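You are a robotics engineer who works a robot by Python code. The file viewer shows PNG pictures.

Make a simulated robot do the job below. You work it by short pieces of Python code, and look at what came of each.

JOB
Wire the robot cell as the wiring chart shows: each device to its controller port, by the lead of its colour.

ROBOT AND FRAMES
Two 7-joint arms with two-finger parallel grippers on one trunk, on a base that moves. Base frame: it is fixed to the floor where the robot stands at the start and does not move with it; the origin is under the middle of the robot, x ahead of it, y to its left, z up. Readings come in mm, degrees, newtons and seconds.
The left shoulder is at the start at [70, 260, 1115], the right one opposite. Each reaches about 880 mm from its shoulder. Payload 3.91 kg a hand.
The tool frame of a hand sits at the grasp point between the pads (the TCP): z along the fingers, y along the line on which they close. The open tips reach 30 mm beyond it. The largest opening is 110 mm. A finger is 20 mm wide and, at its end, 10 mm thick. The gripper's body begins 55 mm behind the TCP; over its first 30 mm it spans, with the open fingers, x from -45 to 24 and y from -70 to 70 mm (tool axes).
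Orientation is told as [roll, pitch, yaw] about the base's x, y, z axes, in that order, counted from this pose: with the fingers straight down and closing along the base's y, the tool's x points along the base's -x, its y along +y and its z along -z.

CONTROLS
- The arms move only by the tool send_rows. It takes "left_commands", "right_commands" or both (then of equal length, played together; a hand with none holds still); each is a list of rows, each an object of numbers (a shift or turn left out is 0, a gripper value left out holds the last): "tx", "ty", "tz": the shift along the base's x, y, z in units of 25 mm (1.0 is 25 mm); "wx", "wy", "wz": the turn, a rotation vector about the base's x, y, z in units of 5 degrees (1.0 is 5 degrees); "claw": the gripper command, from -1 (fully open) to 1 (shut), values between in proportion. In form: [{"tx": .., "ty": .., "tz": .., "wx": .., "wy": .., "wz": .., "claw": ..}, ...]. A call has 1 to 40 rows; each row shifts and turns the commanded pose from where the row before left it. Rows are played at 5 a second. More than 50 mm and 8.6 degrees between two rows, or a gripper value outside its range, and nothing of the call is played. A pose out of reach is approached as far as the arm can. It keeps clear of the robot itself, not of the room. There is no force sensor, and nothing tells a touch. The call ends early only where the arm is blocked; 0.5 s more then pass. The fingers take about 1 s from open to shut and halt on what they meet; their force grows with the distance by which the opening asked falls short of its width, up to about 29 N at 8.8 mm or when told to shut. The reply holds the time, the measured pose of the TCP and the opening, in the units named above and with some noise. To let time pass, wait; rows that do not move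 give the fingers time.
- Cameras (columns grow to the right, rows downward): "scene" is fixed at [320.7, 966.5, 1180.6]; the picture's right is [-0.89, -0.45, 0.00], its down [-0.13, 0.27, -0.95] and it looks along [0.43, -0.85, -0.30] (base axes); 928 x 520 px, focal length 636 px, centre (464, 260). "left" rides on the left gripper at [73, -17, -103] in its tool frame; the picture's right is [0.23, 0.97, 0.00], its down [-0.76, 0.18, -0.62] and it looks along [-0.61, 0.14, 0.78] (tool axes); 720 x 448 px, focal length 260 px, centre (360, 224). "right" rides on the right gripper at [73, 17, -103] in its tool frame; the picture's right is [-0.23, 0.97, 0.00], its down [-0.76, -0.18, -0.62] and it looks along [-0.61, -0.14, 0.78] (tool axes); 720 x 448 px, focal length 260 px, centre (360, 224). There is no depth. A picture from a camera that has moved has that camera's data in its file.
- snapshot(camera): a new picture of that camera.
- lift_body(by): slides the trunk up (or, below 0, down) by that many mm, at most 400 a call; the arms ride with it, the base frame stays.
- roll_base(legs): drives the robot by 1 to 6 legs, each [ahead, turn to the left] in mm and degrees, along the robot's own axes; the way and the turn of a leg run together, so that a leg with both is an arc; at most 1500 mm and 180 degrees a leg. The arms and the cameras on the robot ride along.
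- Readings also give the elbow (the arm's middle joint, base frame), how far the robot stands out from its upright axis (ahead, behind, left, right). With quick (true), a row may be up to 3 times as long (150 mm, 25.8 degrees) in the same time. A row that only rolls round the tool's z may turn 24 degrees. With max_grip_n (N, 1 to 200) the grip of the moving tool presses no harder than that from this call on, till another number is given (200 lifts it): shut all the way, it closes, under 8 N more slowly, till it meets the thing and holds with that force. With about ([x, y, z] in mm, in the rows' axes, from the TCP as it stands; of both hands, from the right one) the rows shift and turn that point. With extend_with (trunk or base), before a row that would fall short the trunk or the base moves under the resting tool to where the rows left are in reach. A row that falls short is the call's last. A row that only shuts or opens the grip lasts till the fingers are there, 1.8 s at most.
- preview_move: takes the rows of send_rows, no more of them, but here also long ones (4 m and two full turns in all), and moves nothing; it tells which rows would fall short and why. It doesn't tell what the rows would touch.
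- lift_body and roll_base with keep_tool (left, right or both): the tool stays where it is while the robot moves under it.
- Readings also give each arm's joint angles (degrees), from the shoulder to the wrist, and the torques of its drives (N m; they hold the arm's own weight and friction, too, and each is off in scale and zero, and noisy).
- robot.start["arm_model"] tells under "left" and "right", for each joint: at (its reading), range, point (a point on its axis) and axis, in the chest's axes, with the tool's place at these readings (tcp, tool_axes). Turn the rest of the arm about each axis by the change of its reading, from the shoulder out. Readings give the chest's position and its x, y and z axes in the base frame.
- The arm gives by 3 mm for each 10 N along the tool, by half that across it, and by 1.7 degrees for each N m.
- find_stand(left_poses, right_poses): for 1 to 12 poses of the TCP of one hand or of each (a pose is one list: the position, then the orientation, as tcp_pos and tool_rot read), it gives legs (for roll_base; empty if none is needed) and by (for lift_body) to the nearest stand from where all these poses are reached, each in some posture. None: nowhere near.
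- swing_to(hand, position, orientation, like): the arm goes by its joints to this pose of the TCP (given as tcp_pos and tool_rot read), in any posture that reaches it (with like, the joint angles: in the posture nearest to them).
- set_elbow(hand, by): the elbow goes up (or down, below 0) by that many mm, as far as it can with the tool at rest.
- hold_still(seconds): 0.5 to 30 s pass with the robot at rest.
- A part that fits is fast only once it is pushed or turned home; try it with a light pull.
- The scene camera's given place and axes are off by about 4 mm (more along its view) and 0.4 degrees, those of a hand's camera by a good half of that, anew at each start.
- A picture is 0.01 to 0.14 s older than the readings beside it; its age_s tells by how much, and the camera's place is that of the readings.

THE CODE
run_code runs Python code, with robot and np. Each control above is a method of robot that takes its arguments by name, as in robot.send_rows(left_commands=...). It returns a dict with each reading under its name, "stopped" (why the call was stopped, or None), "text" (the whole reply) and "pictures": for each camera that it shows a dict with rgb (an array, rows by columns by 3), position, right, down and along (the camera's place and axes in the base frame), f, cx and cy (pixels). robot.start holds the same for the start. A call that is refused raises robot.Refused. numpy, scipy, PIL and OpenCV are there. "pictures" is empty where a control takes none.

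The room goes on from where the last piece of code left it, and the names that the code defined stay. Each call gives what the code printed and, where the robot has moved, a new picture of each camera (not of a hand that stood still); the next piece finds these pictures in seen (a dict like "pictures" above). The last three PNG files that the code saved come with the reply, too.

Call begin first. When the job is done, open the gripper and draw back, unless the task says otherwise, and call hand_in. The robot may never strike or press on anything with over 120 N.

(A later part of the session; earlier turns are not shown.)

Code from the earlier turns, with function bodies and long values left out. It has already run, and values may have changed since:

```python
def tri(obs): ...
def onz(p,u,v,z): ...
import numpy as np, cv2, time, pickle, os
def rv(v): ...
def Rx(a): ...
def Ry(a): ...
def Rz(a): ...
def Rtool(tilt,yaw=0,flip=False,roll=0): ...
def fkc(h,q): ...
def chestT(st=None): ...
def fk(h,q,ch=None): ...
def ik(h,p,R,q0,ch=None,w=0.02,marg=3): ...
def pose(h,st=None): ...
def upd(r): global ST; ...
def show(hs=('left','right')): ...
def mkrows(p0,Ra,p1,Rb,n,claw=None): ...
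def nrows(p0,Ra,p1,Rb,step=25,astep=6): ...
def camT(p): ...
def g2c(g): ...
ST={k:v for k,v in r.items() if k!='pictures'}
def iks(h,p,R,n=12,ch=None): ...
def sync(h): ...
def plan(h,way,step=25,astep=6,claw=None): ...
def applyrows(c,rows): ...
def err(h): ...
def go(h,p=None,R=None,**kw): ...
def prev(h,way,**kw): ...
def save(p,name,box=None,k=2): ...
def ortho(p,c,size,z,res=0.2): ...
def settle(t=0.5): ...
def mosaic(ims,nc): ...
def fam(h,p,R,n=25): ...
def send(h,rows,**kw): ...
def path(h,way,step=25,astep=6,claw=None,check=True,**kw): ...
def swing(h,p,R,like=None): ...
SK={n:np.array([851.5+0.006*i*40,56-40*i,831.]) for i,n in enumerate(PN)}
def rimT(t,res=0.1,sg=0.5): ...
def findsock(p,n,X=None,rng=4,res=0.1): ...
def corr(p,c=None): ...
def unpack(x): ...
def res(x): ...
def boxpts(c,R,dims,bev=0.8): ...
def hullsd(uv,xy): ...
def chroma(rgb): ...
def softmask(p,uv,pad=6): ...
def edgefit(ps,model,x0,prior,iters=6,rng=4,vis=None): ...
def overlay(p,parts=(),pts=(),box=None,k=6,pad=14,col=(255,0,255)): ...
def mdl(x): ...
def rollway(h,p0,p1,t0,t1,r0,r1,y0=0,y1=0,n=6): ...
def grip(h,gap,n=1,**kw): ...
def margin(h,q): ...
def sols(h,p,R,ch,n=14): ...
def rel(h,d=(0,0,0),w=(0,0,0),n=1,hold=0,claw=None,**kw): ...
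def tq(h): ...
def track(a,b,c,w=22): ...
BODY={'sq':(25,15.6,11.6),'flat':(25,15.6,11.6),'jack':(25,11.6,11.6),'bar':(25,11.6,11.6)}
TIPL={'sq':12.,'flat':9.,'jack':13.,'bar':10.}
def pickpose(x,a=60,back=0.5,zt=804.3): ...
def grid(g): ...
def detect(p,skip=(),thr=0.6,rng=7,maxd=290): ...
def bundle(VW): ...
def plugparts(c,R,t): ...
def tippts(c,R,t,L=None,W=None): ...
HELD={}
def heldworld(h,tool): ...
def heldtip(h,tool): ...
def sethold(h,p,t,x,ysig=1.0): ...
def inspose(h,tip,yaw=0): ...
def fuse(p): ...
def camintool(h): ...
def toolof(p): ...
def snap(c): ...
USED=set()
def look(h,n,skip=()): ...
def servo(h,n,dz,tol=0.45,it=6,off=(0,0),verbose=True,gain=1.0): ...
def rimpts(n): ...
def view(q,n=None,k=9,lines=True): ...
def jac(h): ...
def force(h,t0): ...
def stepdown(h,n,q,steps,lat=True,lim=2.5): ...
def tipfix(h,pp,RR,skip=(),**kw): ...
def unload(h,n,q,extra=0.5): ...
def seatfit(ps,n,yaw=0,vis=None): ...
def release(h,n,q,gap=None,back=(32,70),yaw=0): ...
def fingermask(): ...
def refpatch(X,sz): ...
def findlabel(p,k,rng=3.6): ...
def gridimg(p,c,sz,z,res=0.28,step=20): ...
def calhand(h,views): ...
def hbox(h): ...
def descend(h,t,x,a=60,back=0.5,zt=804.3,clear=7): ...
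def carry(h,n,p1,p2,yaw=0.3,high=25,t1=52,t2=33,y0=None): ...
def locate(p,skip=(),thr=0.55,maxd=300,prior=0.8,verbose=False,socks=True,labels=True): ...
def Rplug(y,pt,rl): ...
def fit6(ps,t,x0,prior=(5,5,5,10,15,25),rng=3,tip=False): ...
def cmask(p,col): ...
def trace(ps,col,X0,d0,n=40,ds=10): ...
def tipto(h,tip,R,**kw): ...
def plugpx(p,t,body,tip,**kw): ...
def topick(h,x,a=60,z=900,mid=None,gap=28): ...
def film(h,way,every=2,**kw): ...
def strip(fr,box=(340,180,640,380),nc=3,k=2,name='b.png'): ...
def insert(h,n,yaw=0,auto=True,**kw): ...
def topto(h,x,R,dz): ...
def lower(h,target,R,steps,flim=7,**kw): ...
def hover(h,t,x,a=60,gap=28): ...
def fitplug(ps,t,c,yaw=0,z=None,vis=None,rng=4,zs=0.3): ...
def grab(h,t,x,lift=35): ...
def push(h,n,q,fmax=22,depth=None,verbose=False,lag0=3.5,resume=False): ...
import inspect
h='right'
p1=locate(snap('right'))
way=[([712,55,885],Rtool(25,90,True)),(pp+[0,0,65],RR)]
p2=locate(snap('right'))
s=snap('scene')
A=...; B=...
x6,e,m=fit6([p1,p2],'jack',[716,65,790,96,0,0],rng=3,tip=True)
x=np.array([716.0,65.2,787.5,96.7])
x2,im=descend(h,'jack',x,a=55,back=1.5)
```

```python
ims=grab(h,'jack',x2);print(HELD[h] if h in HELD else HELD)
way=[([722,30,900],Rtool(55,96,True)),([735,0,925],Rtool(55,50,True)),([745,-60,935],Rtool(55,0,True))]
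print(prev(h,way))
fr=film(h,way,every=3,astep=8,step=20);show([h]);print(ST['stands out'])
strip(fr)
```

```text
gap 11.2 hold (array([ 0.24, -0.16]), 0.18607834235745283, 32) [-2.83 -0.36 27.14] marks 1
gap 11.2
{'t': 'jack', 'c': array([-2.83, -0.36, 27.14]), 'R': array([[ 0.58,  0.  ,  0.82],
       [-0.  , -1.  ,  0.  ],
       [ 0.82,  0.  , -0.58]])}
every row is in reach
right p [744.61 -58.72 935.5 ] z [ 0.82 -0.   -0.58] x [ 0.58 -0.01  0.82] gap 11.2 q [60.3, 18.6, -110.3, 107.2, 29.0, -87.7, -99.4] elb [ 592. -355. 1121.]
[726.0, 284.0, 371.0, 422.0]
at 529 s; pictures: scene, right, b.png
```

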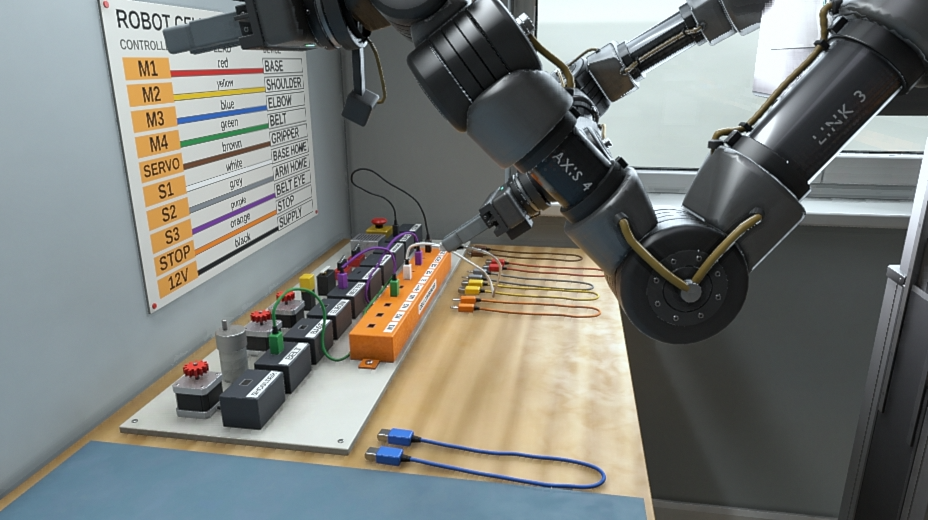

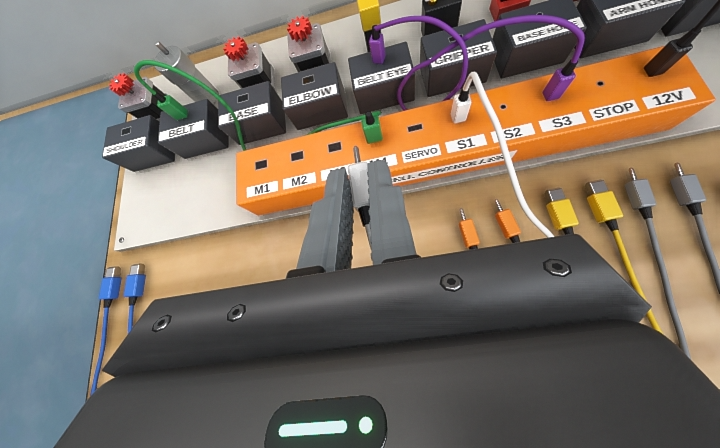

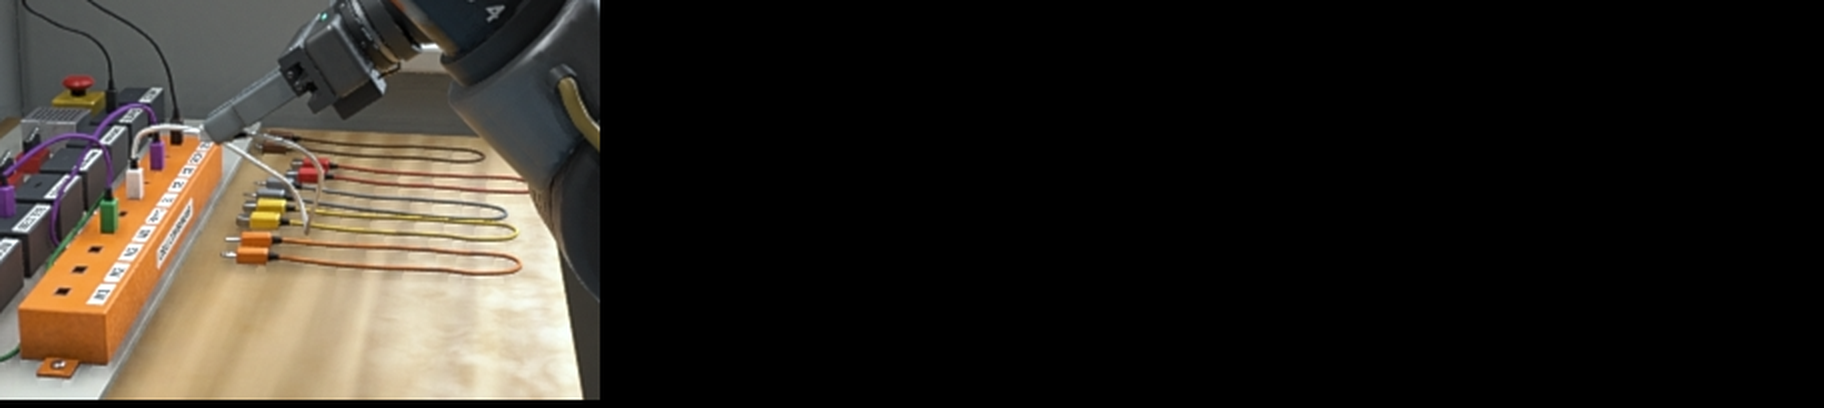

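```python
n='BASEHOME'
pi,Ri=inspose(h,SK[n]+[0,0,25],0.3);print(pi,SK[n])
p1_=np.array([775,-215,970.]);p2_=np.array([835,-250,965.])
way=[(p1_,Rtool(55,0,True))]+rollway(h,p1_,p2_,55,37,180,0)
print(prev(h,way+[([900,-250,935],Ri),(pi,Ri)]))
fr=film(h,way,every=1,astep=8,step=20);show([h]);print(ST['stands out'])
strip(fr,box=(320,140,620,340),nc=4,k=1.5)
```

```text
[ 928.7  -245.88  902.46] [ 946.63 -246.15  830.39]
every row is in reach
right p [ 774.08 -214.7   969.8 ] z [ 0.82  0.   -0.57] x [0.57 0.   0.82] gap 11.2 q [41.9, 42.6, -74.6, 117.0, 9.0, -72.5, -110.1] elb [ 485. -489. 1098.]
Traceback (most recent call last):
  File "code118", line 7, in <module>
    fr=film(h,way,every=1,astep=8,step=20);show([h]);print(ST['stands out'])
  File "code89", line 9, in film
    if h=='right' and ST['stands out'][3]>535: show([h]);raise RuntimeError('elbow near wall')
                                                         ^^^^^^^^^^^^^^^^^^^^^^^^^^^^^^^^^^^^^
RuntimeError: elbow near wall
at 531 s; pictures: scene, right
```

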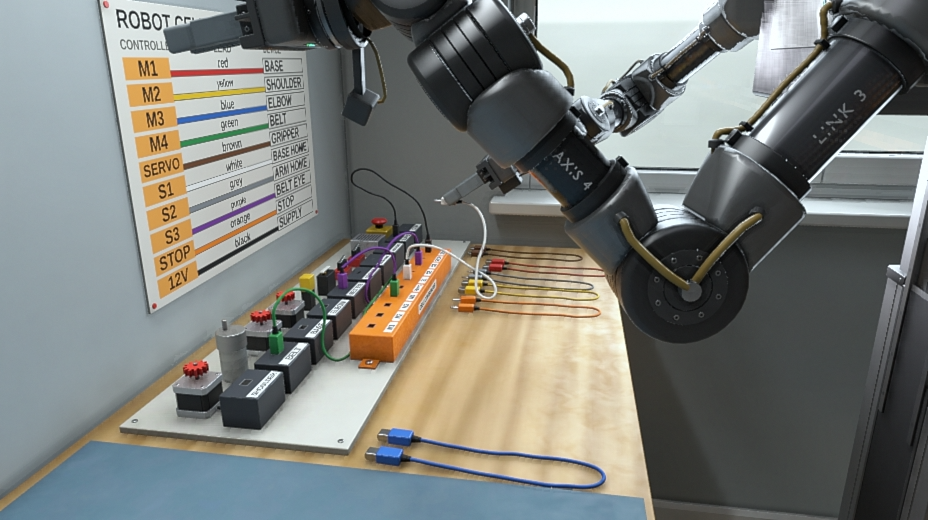

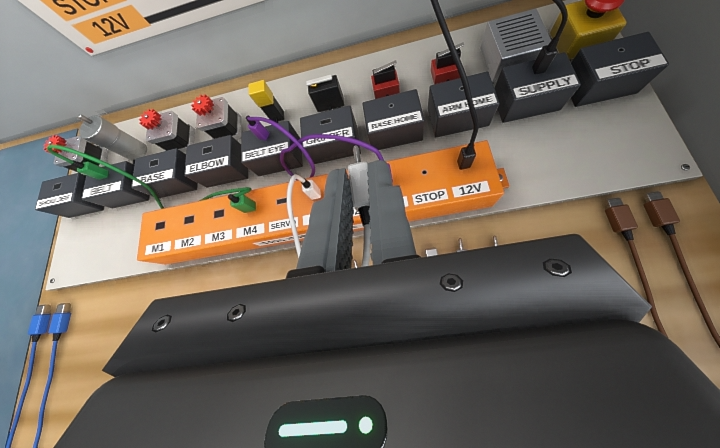

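```python
print(ST['stands out'])
upd(robot.set_elbow(hand='right',by=-100));sync();show([h]);print(ST['stands out'])
way=rollway(h,p1_,p2_,55,37,180,0)
print(prev(h,way+[([900,-250,935],Ri),(pi,Ri)]))
```

```text
[726.0, 284.0, 371.0, 568.0]
Traceback (most recent call last):
  File "code119", line 3, in <module>
    upd(robot.set_elbow(hand='right',by=-100));sync();show([h]);print(ST['stands out'])
                                               ~~~~^^
TypeError: sync() missing 1 required positional argument: 'h'
at 533 s; pictures: scene
```

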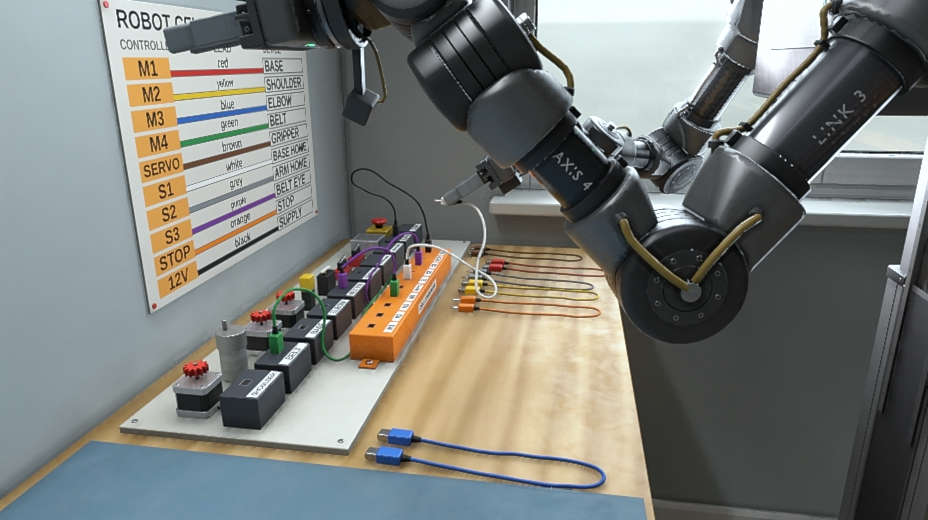

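```python
sync(h);show([h]);print(ST['stands out'])
way=rollway(h,p1_,p2_,55,37,180,0)
print(prev(h,way+[([900,-250,935],Ri),(pi,Ri)]))
fr=film(h,way,every=1,astep=8,step=20);show([h]);print(ST['stands out'])
strip(fr,box=(320,140,620,340),nc=3,k=2)
```

```text
right p [ 774.55 -214.53  969.3 ] z [ 0.82  0.   -0.57] x [0.57 0.   0.82] gap 11.2 q [19.5, 29.3, -45.9, 116.7, 25.5, -70.6, -152.2] elb [ 413. -425.  999.]
[726.0, 284.0, 371.0, 505.0]
every row is in reach
right p [ 836.11 -250.76  964.5 ] z [ 0.6  0.  -0.8] x [-0.8 -0.  -0.6] gap 11.2 q [27.7, -4.7, -9.3, 96.4, 68.4, -83.6, -59.8] elb [ 479. -222.  994.]
[726.0, 284.0, 371.0, 323.0]
at 542 s; pictures: scene, right, b.png
```

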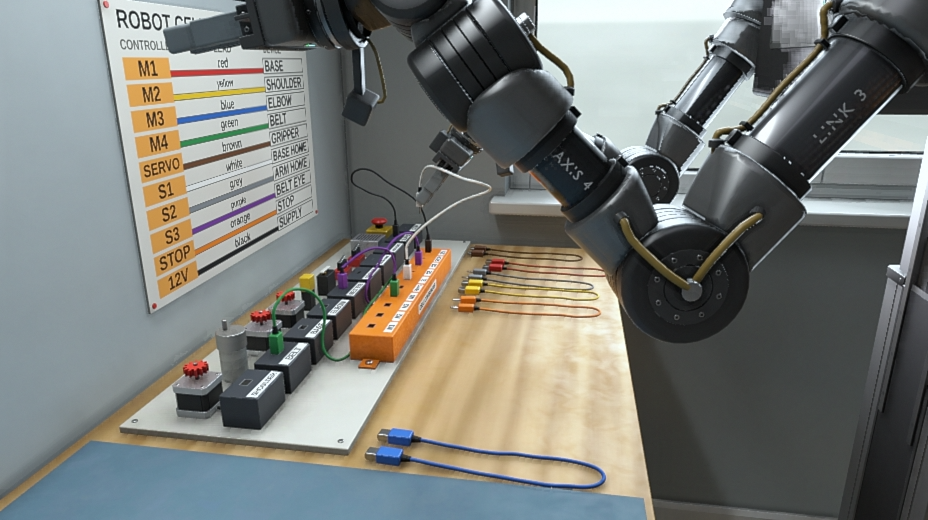

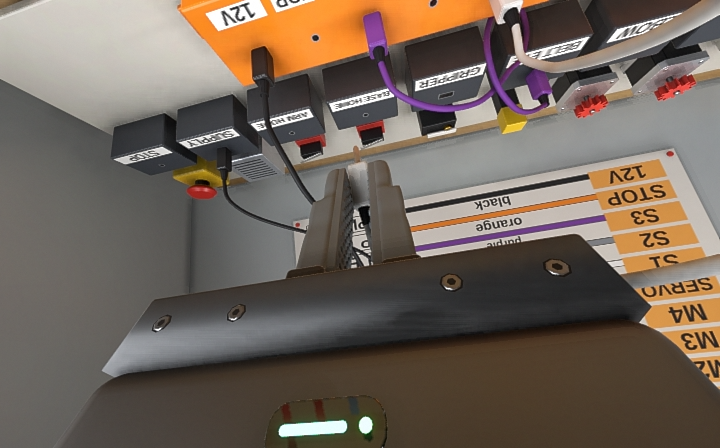

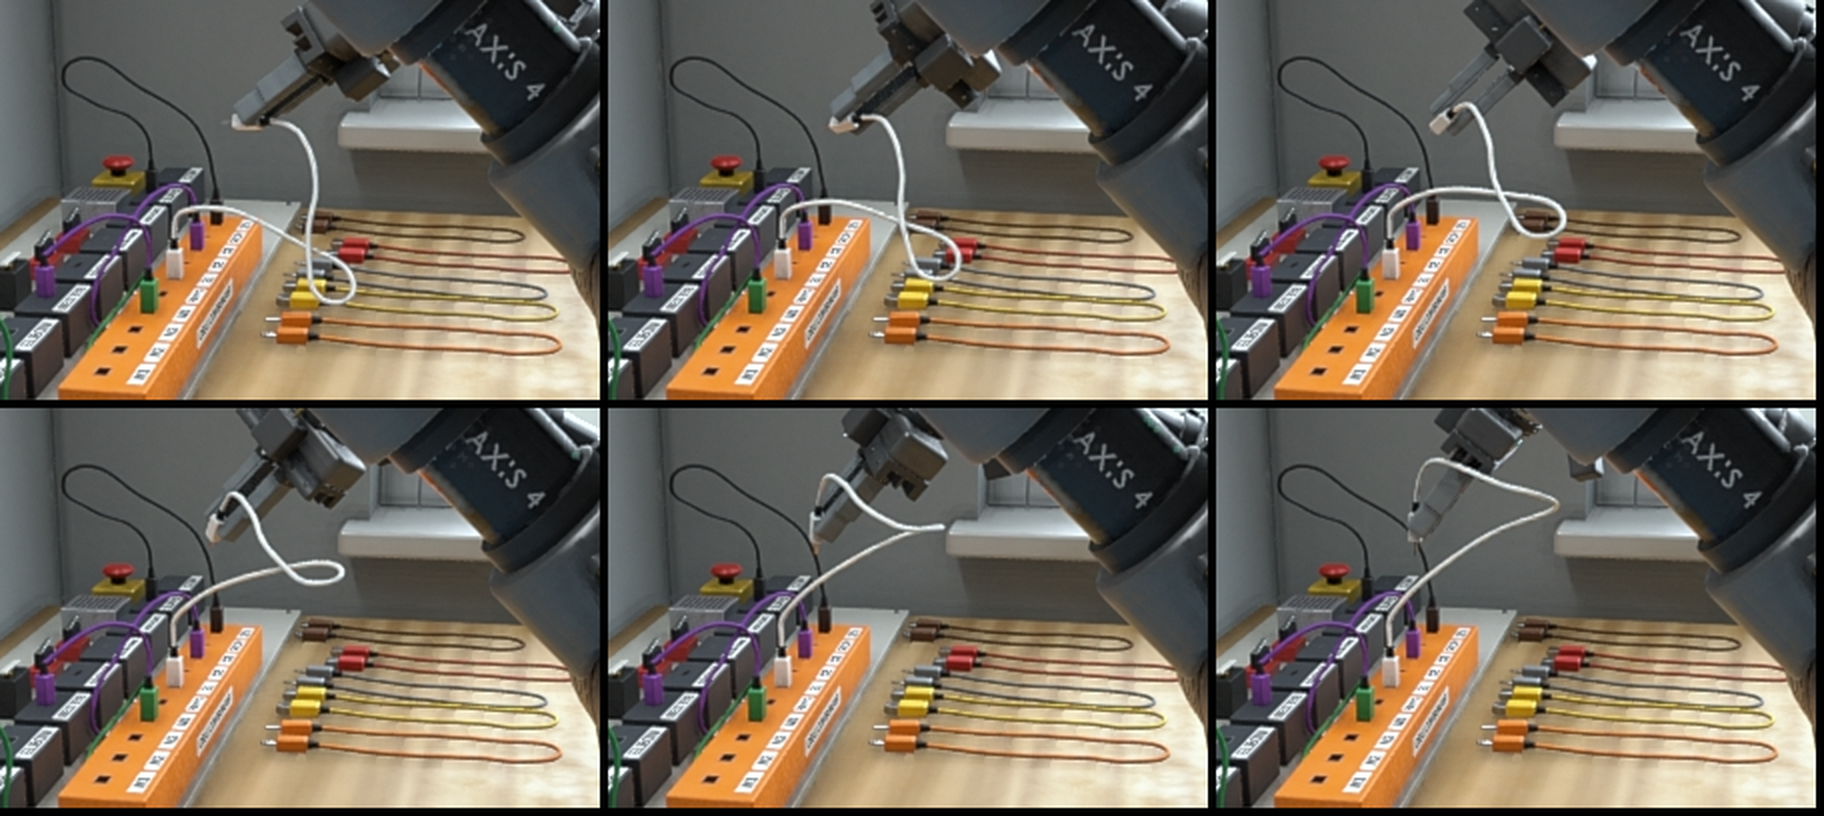

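```python
fr=film(h,[([895,-245,940],Ri),(pi,Ri)],every=1,astep=8,step=20);show([h]);print(ST['stands out'])
strip(fr,box=(320,140,620,340),nc=2,k=3)
```

```text
right p [ 927.92 -246.62  900.4 ] z [ 0.57  0.01 -0.82] x [-0.82 -0.   -0.57] gap 11.2 q [38.4, -15.3, 18.0, 67.5, 34.0, -61.8, -48.5] elb [ 529. -168. 1049.]
[746.0, 284.0, 371.0, 330.0]
at 544 s; pictures: scene, right, b.png
```

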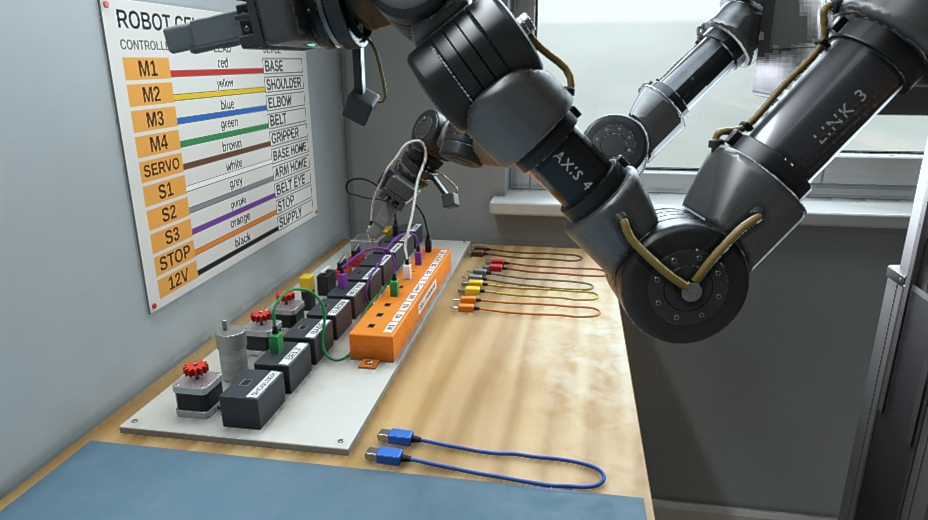

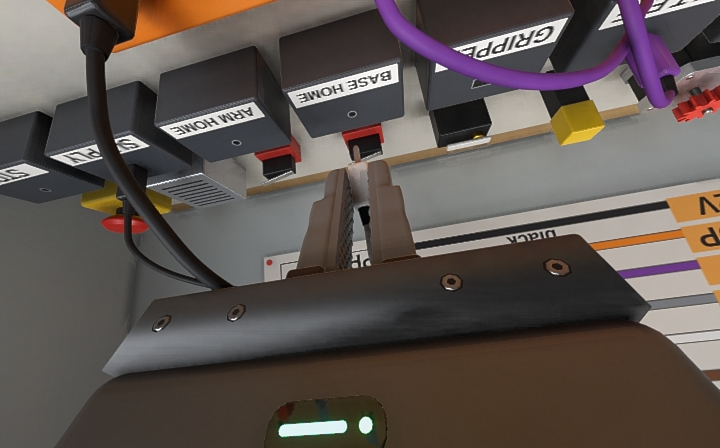

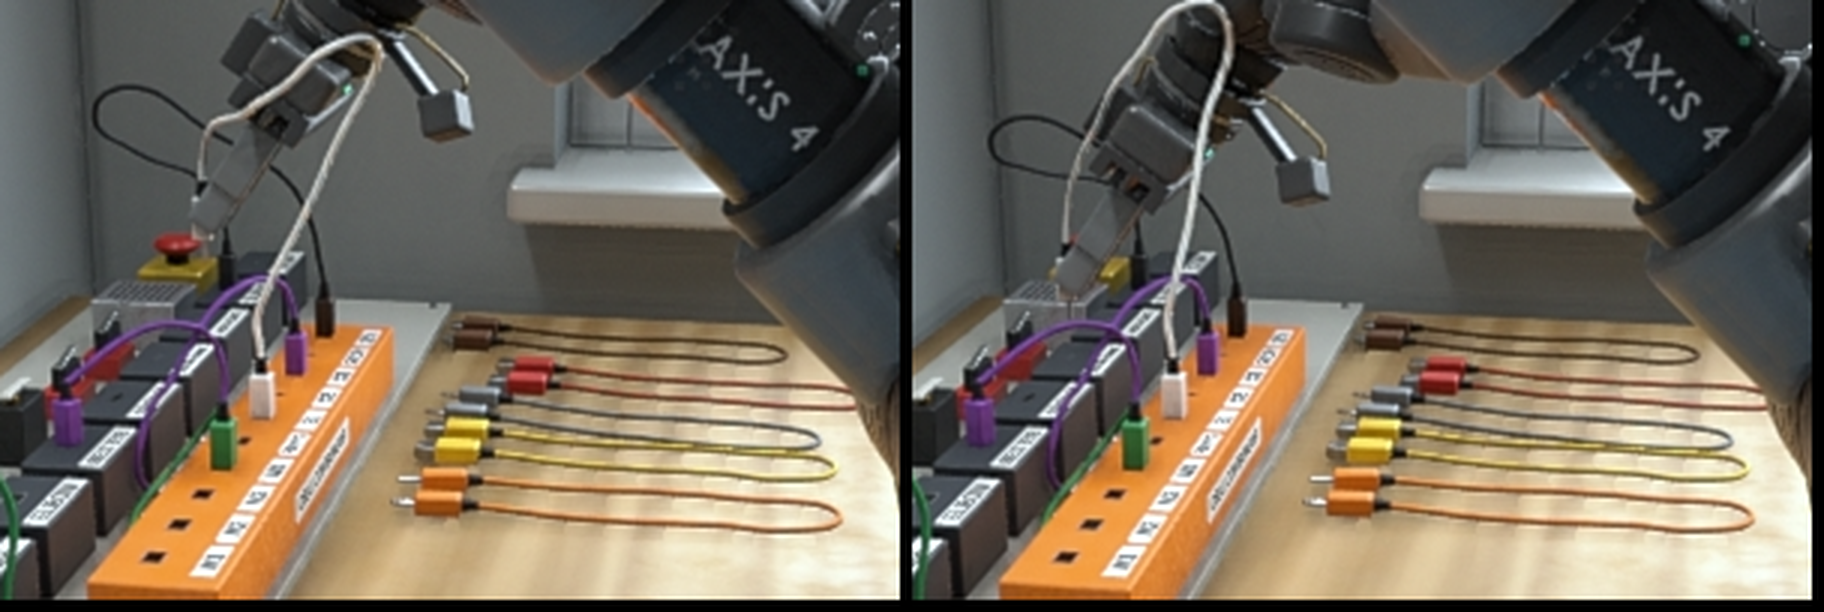

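```python
q,state=insert(h,n);print(state);show([h])
```

```text
above [-0.39 -0.24  3.98] 12
2.1/0N 0.2/2N -0.7/-1N -2.7/-1N -3.4/3N -4.3/3N -6.8/-0N -7.5/4N -8.2/4N -8.8/5N -9.5/8N -13.6/6N -13.7/7N -13.7/7N
home [  0.14  -0.08 -13.75] marks 13 F [-2.3  2.  -7.2]
unloaded [  0.05  -0.09 -13.77] [-4.3  1.4  1.6]
gap under body [0.28 3.18 0.28] 0.11265705615500972 13
home
right p [ 869.54 -243.83  947.3 ] z [ 0.58 -0.   -0.82] x [-0.82 -0.   -0.58] gap 20.9 q [29.2, -7.0, -3.6, 88.4, 46.0, -79.6, -42.8] elb [ 486. -211. 1000.]
at 559 s; pictures: scene, right, a.png
```

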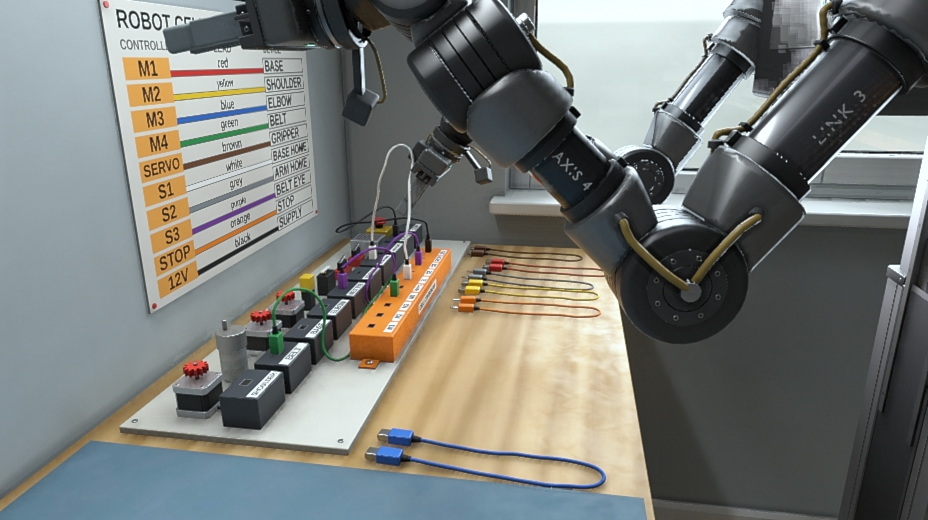

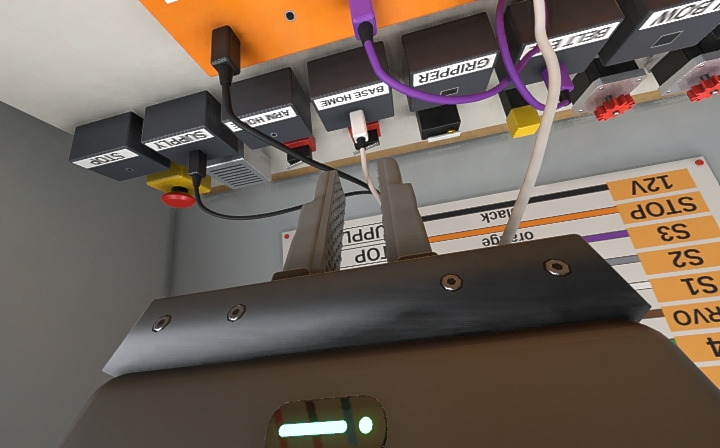

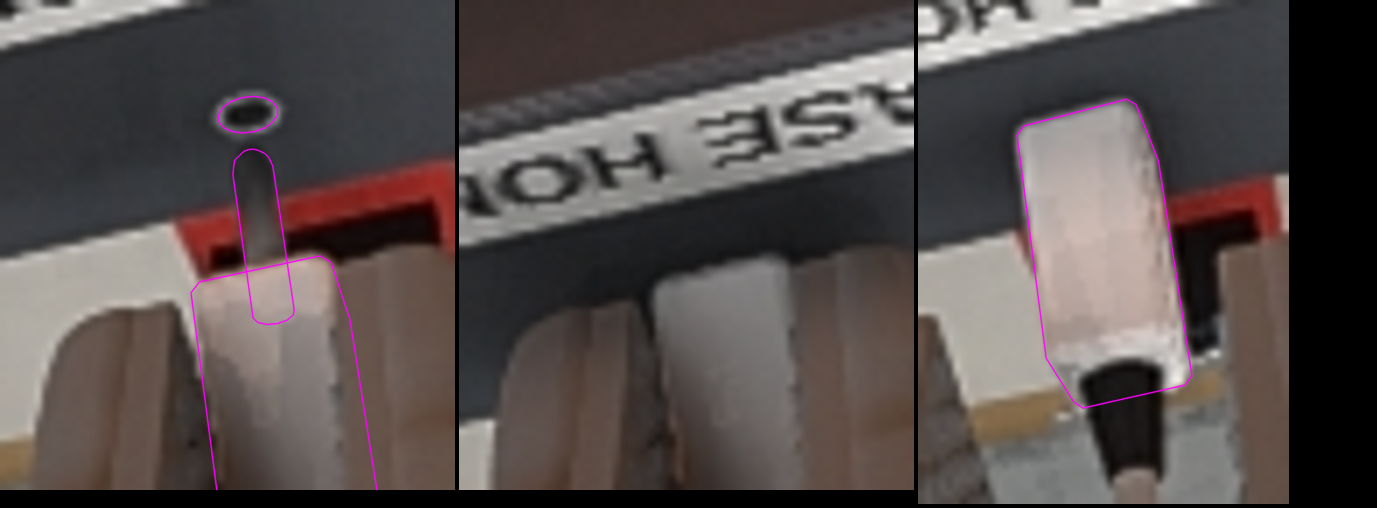

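```python
print(USED)
path(h,[([800,-244,985],Rtool(42,0))])
x=np.array([755,-177,787.5,0.])
topick(h,x,a=55,mid=[795,-220,990])
x,im=hover(h,'jack',x,a=55);print(x,ST['stands out'])
save(im,'a.png',k=1)
```

```text
{'M4', 'BELTEYE', 'SUPPLY', 'S1', 'BASEHOME', 'BELT', '12V', 'S3'}
right p [ 738.47 -175.22  900.8 ] z [ 0.8  -0.01 -0.6 ] x [ 0.6  -0.01  0.8 ] gap 27.6 q [51.6, 34.6, -107.3, 110.8, 43.8, -74.0, -117.7] elb [ 528. -448. 1102.]
plug [ 755.99 -177.03  787.5     8.07] 0.11 51 marks 16
[ 755.99 -177.03  787.5     8.07] [726.0, 284.0, 371.0, 507.0]
at 568 s; pictures: scene, right, a.png
```

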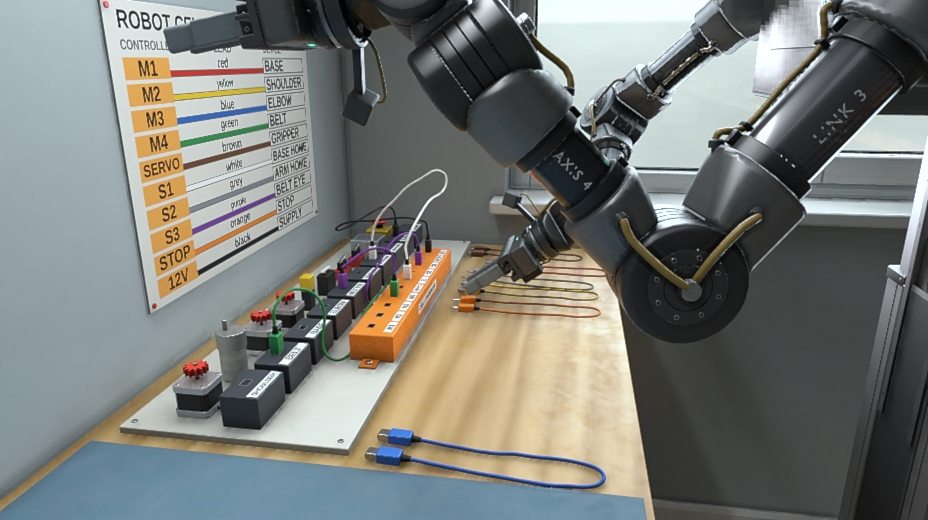

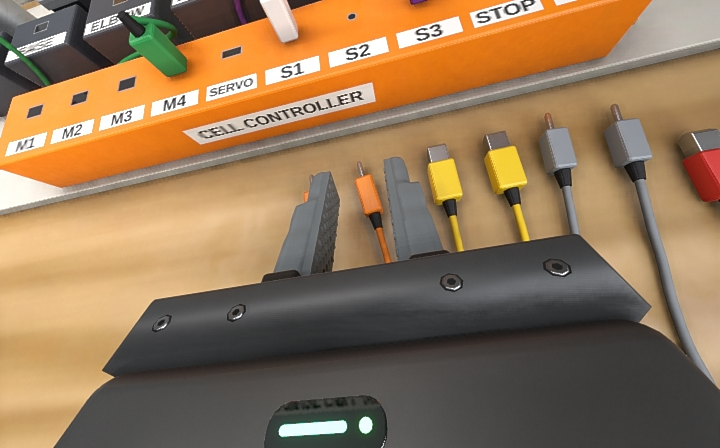

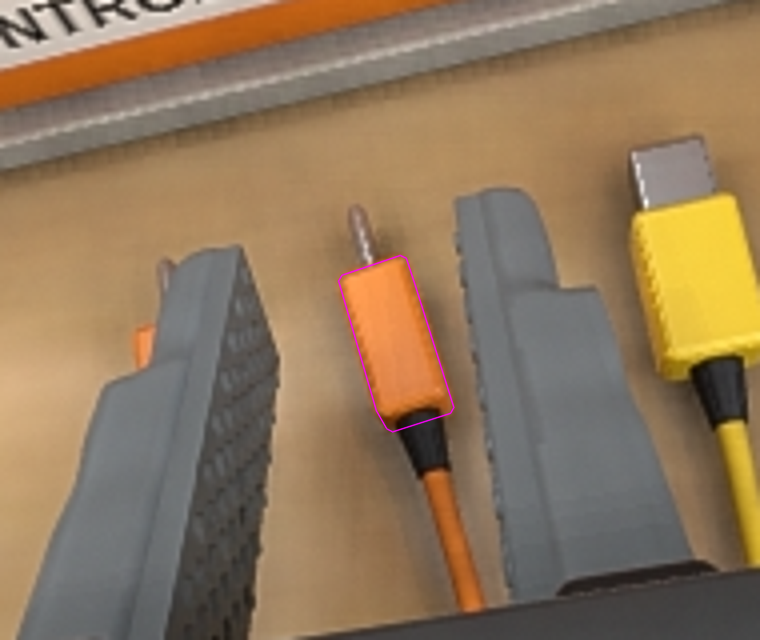

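```python
s=snap('scene')
def onv(p,x,y,v):
    a=onz(p,x,y,900.);b=onz(p,x,y,800.);t=(v-a[1])/(b[1]-a[1]);return a+t*(b-a)
for v in (-150,-200,-250,-300,-350): print(onv(s,446,180,v).round())
save(s['rgb'],'b.png',box=(320,140,560,340),k=5)
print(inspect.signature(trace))
```

```text
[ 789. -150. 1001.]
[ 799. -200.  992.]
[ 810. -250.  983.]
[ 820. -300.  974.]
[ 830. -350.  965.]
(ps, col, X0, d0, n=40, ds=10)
at 568 s; pictures: b.png
```

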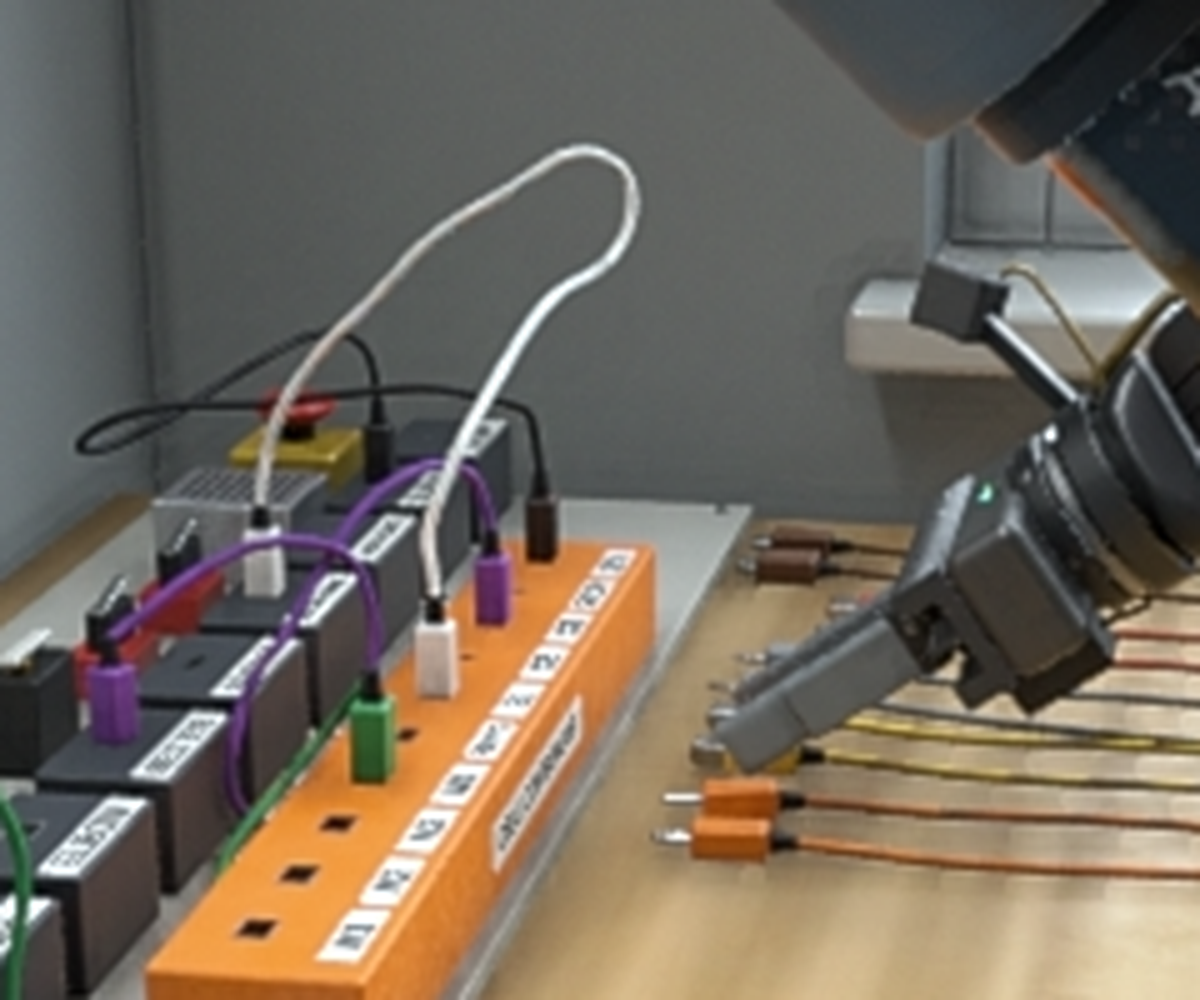

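```python
x2,im=descend(h,'jack',x,a=55,back=1.5);print(x2);show([h])
save(im,'a.png',k=1)
```

```text
off [ 0.5  -0.06 -0.41] F [ 1.5  0.2 -1. ]
plug [ 755.85 -177.13  787.5     7.89] 0.26
[ 755.85 -177.13  787.5     7.89]
right p [ 735.43 -180.46  805.8 ] z [ 0.81  0.11 -0.57] x [0.57 0.08 0.82] gap 18.8 q [46.4, 33.2, -112.3, 95.1, 39.0, -53.8, -110.2] elb [ 508. -441. 1077.]
at 571 s; pictures: scene, right, a.png
```

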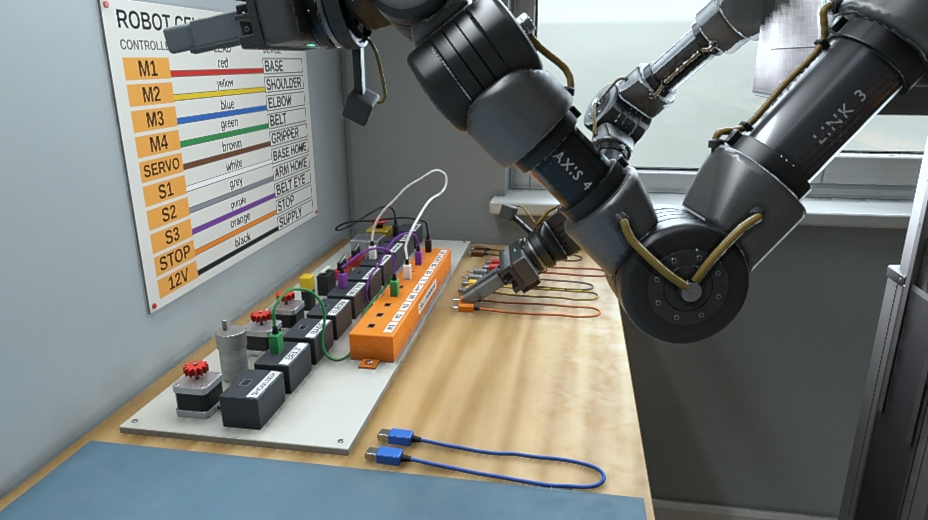

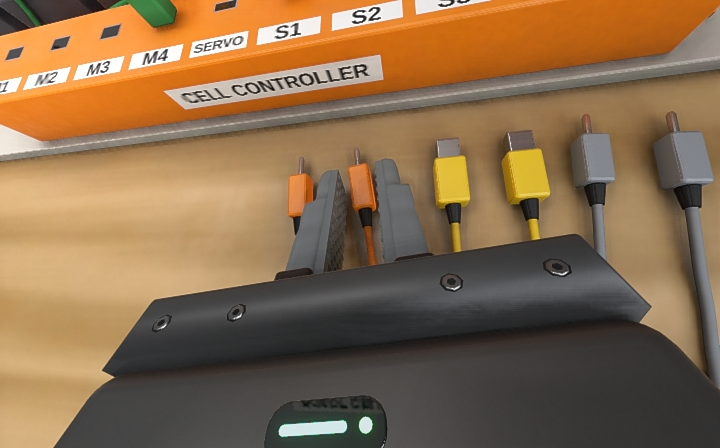

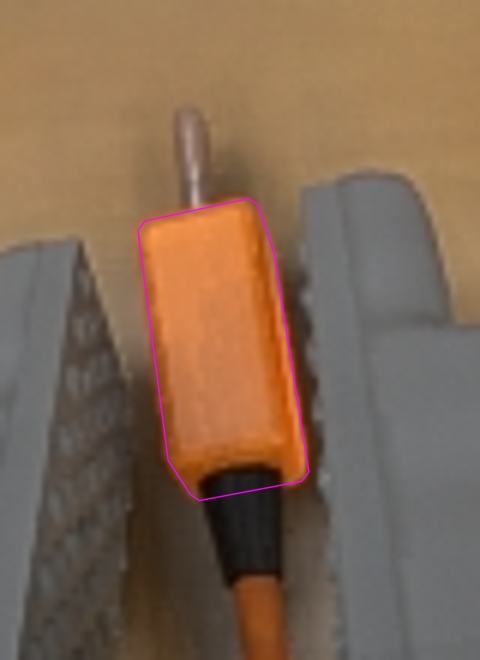

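```python
ims=grab(h,'jack',x2)
def tuck(by=-90,lim=470):
    if ST['stands out'][3]>lim:
        upd(robot.set_elbow(hand='right',by=by));sync('right');print('tucked',ST['stands out'][3])
n='STOP'
pi,Ri=inspose(h,SK[n]+[0,0,25],0.3);print(pi,SK[n])
tuck()
p1_=np.array([705,-205,900.]);p2_=np.array([735,-255,915.])
way=[(p1_,Rtool(55,0,True))]+rollway(h,p1_,p2_,55,38,180,0)
print(prev(h,way+[([790,-265,910],Ri),(pi,Ri)]))
fr=film(h,way,every=1,astep=8,step=20);show([h]);print(ST['stands out'])
strip(fr,box=(340,160,620,360),nc=4,k=1.6)
```

```text
gap 11.0 hold (array([ 0.18, -0.16]), 0.4369144996538654, 35) [-3.41 -0.36 26.57] marks 11
gap 11.0
[ 836.7  -266.38  901.71] [ 854.75 -266.65  830.4 ]
tucked 517.0
every row is in reach
right p [ 733.3  -255.66  913.7 ] z [ 0.62  0.   -0.79] x [-0.79 -0.   -0.62] gap 11.0 q [6.4, -1.8, -9.0, 114.8, 44.2, -81.0, -37.1] elb [ 350. -241.  939.]
[726.0, 284.0, 371.0, 323.0]
at 585 s; pictures: scene, right, b.png
```

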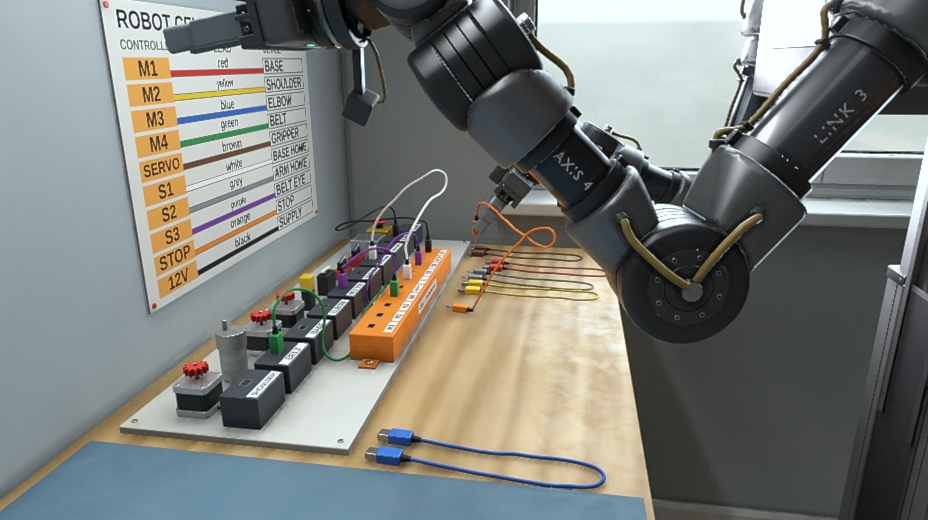

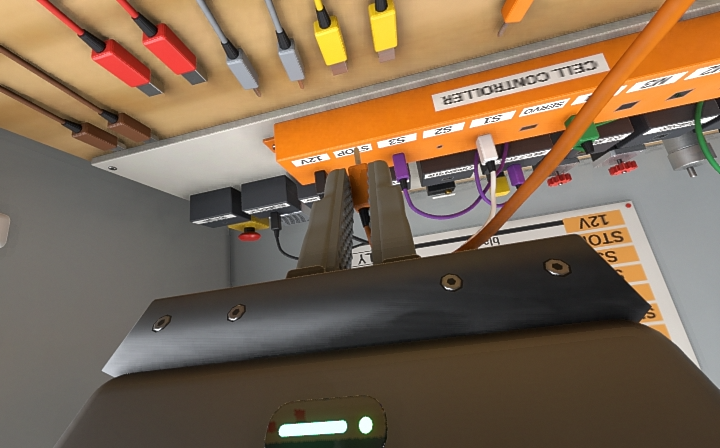

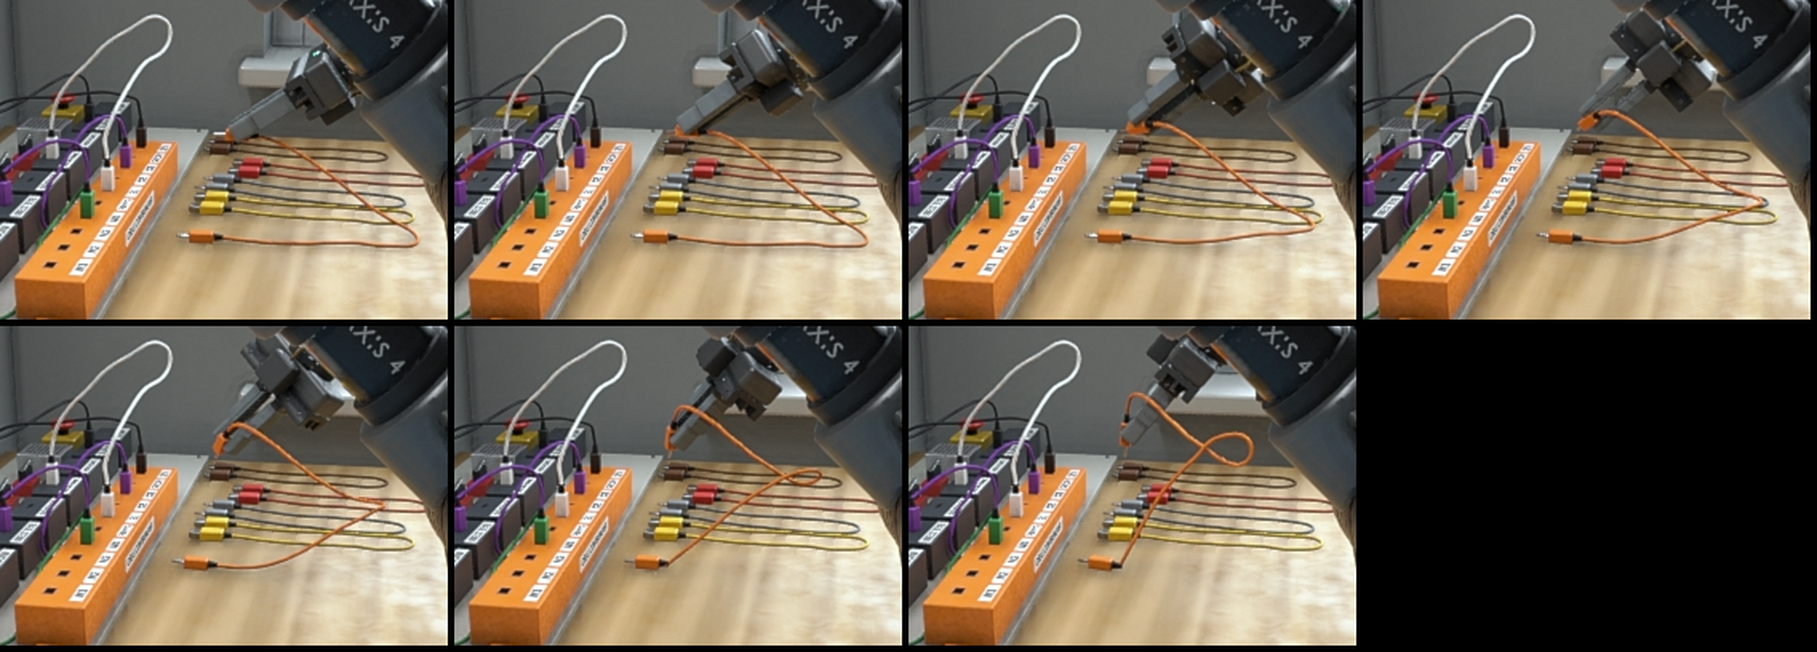

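```python
fr=film(h,[([765,-260,912],Ri),([795,-265,908],Ri),(pi,Ri)],every=1,astep=8,step=20);show([h]);print(ST['stands out'])
strip(fr,box=(340,140,620,360),nc=3,k=2.2)
```

```text
right p [ 837.5  -267.27  903.1 ] z [ 0.57  0.01 -0.82] x [-0.82  0.   -0.57] gap 11.0 q [22.5, -10.5, 7.1, 92.0, 35.7, -75.7, -44.0] elb [ 448. -193.  982.]
[726.0, 284.0, 371.0, 327.0]
at 588 s; pictures: scene, right, b.png
```

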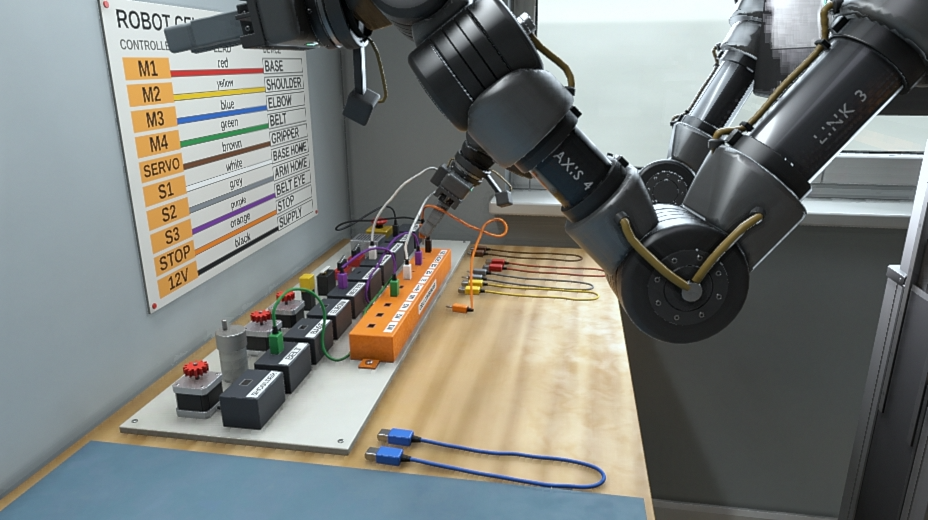

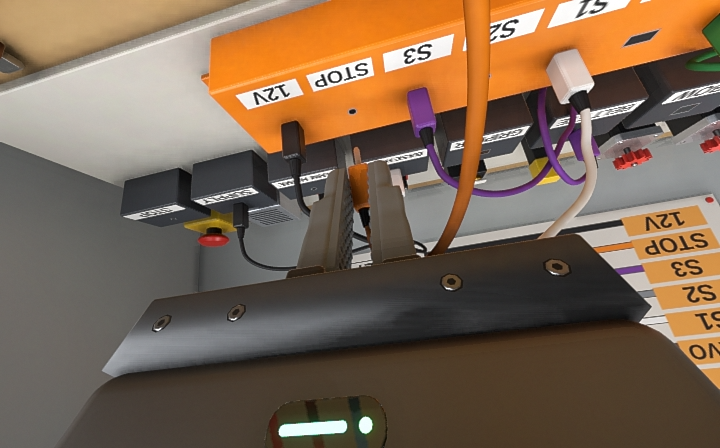

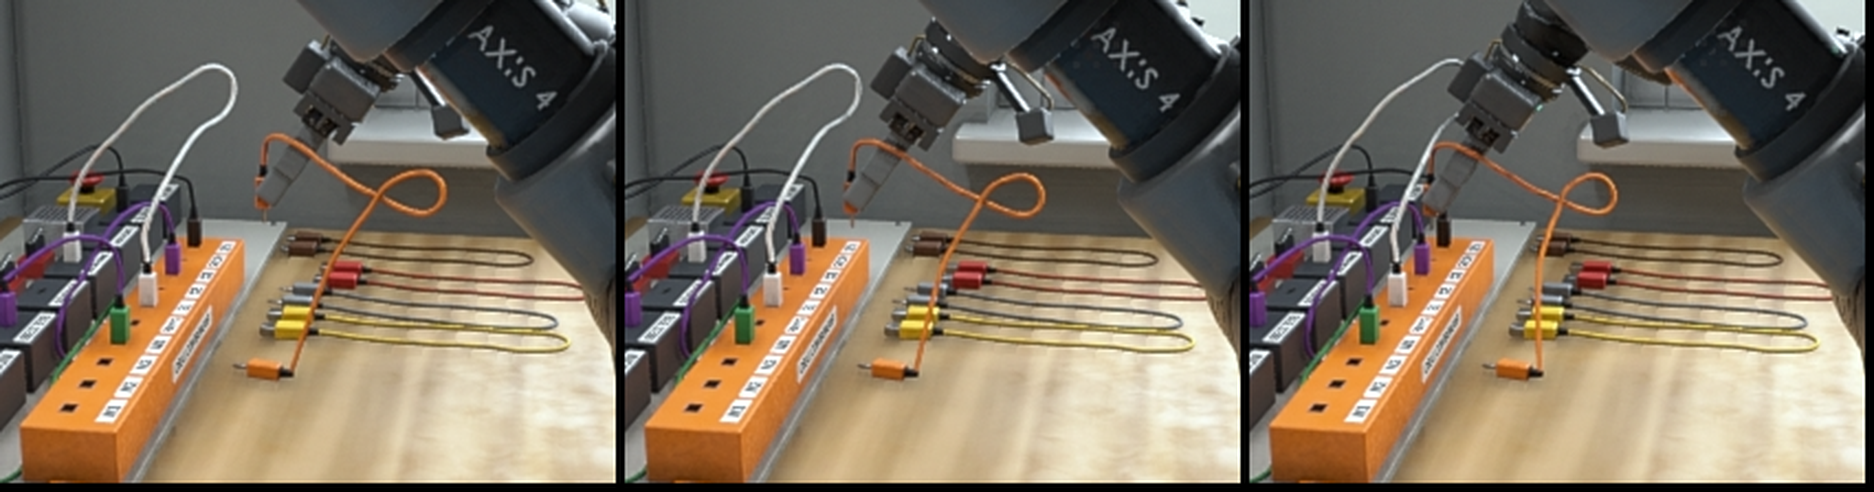

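```python
q,state=insert(h,n);print(state);show([h])
```

```text
above [0.07 0.17 4.42] 13
3.3/0N 1.8/0N 0.0/-3N -0.9/1N -2.0/3N -2.9/1N -4.2/4N -6.9/2N -7.5/6N -8.1/6N -8.9/8N -9.4/9N -13.6/10N -13.6/7N -13.6/9N
home [ -0.33  -0.14 -13.58] marks 11 F [-2.1 -1.7 -9.5]
unloaded [ -0.35  -0.14 -13.75] [ 2.6 -0.2 -0.9]
gap under body [0.85 2.92 0.26] 0.19384136955332892 7
home
right p [ 778.06 -269.69  946.8 ] z [ 0.57  0.01 -0.82] x [-0.82 -0.   -0.58] gap 20.6 q [14.5, 1.4, -5.1, 110.5, 25.7, -89.9, -20.6] elb [ 404. -267.  955.]
at 604 s; pictures: scene, right, a.png
```

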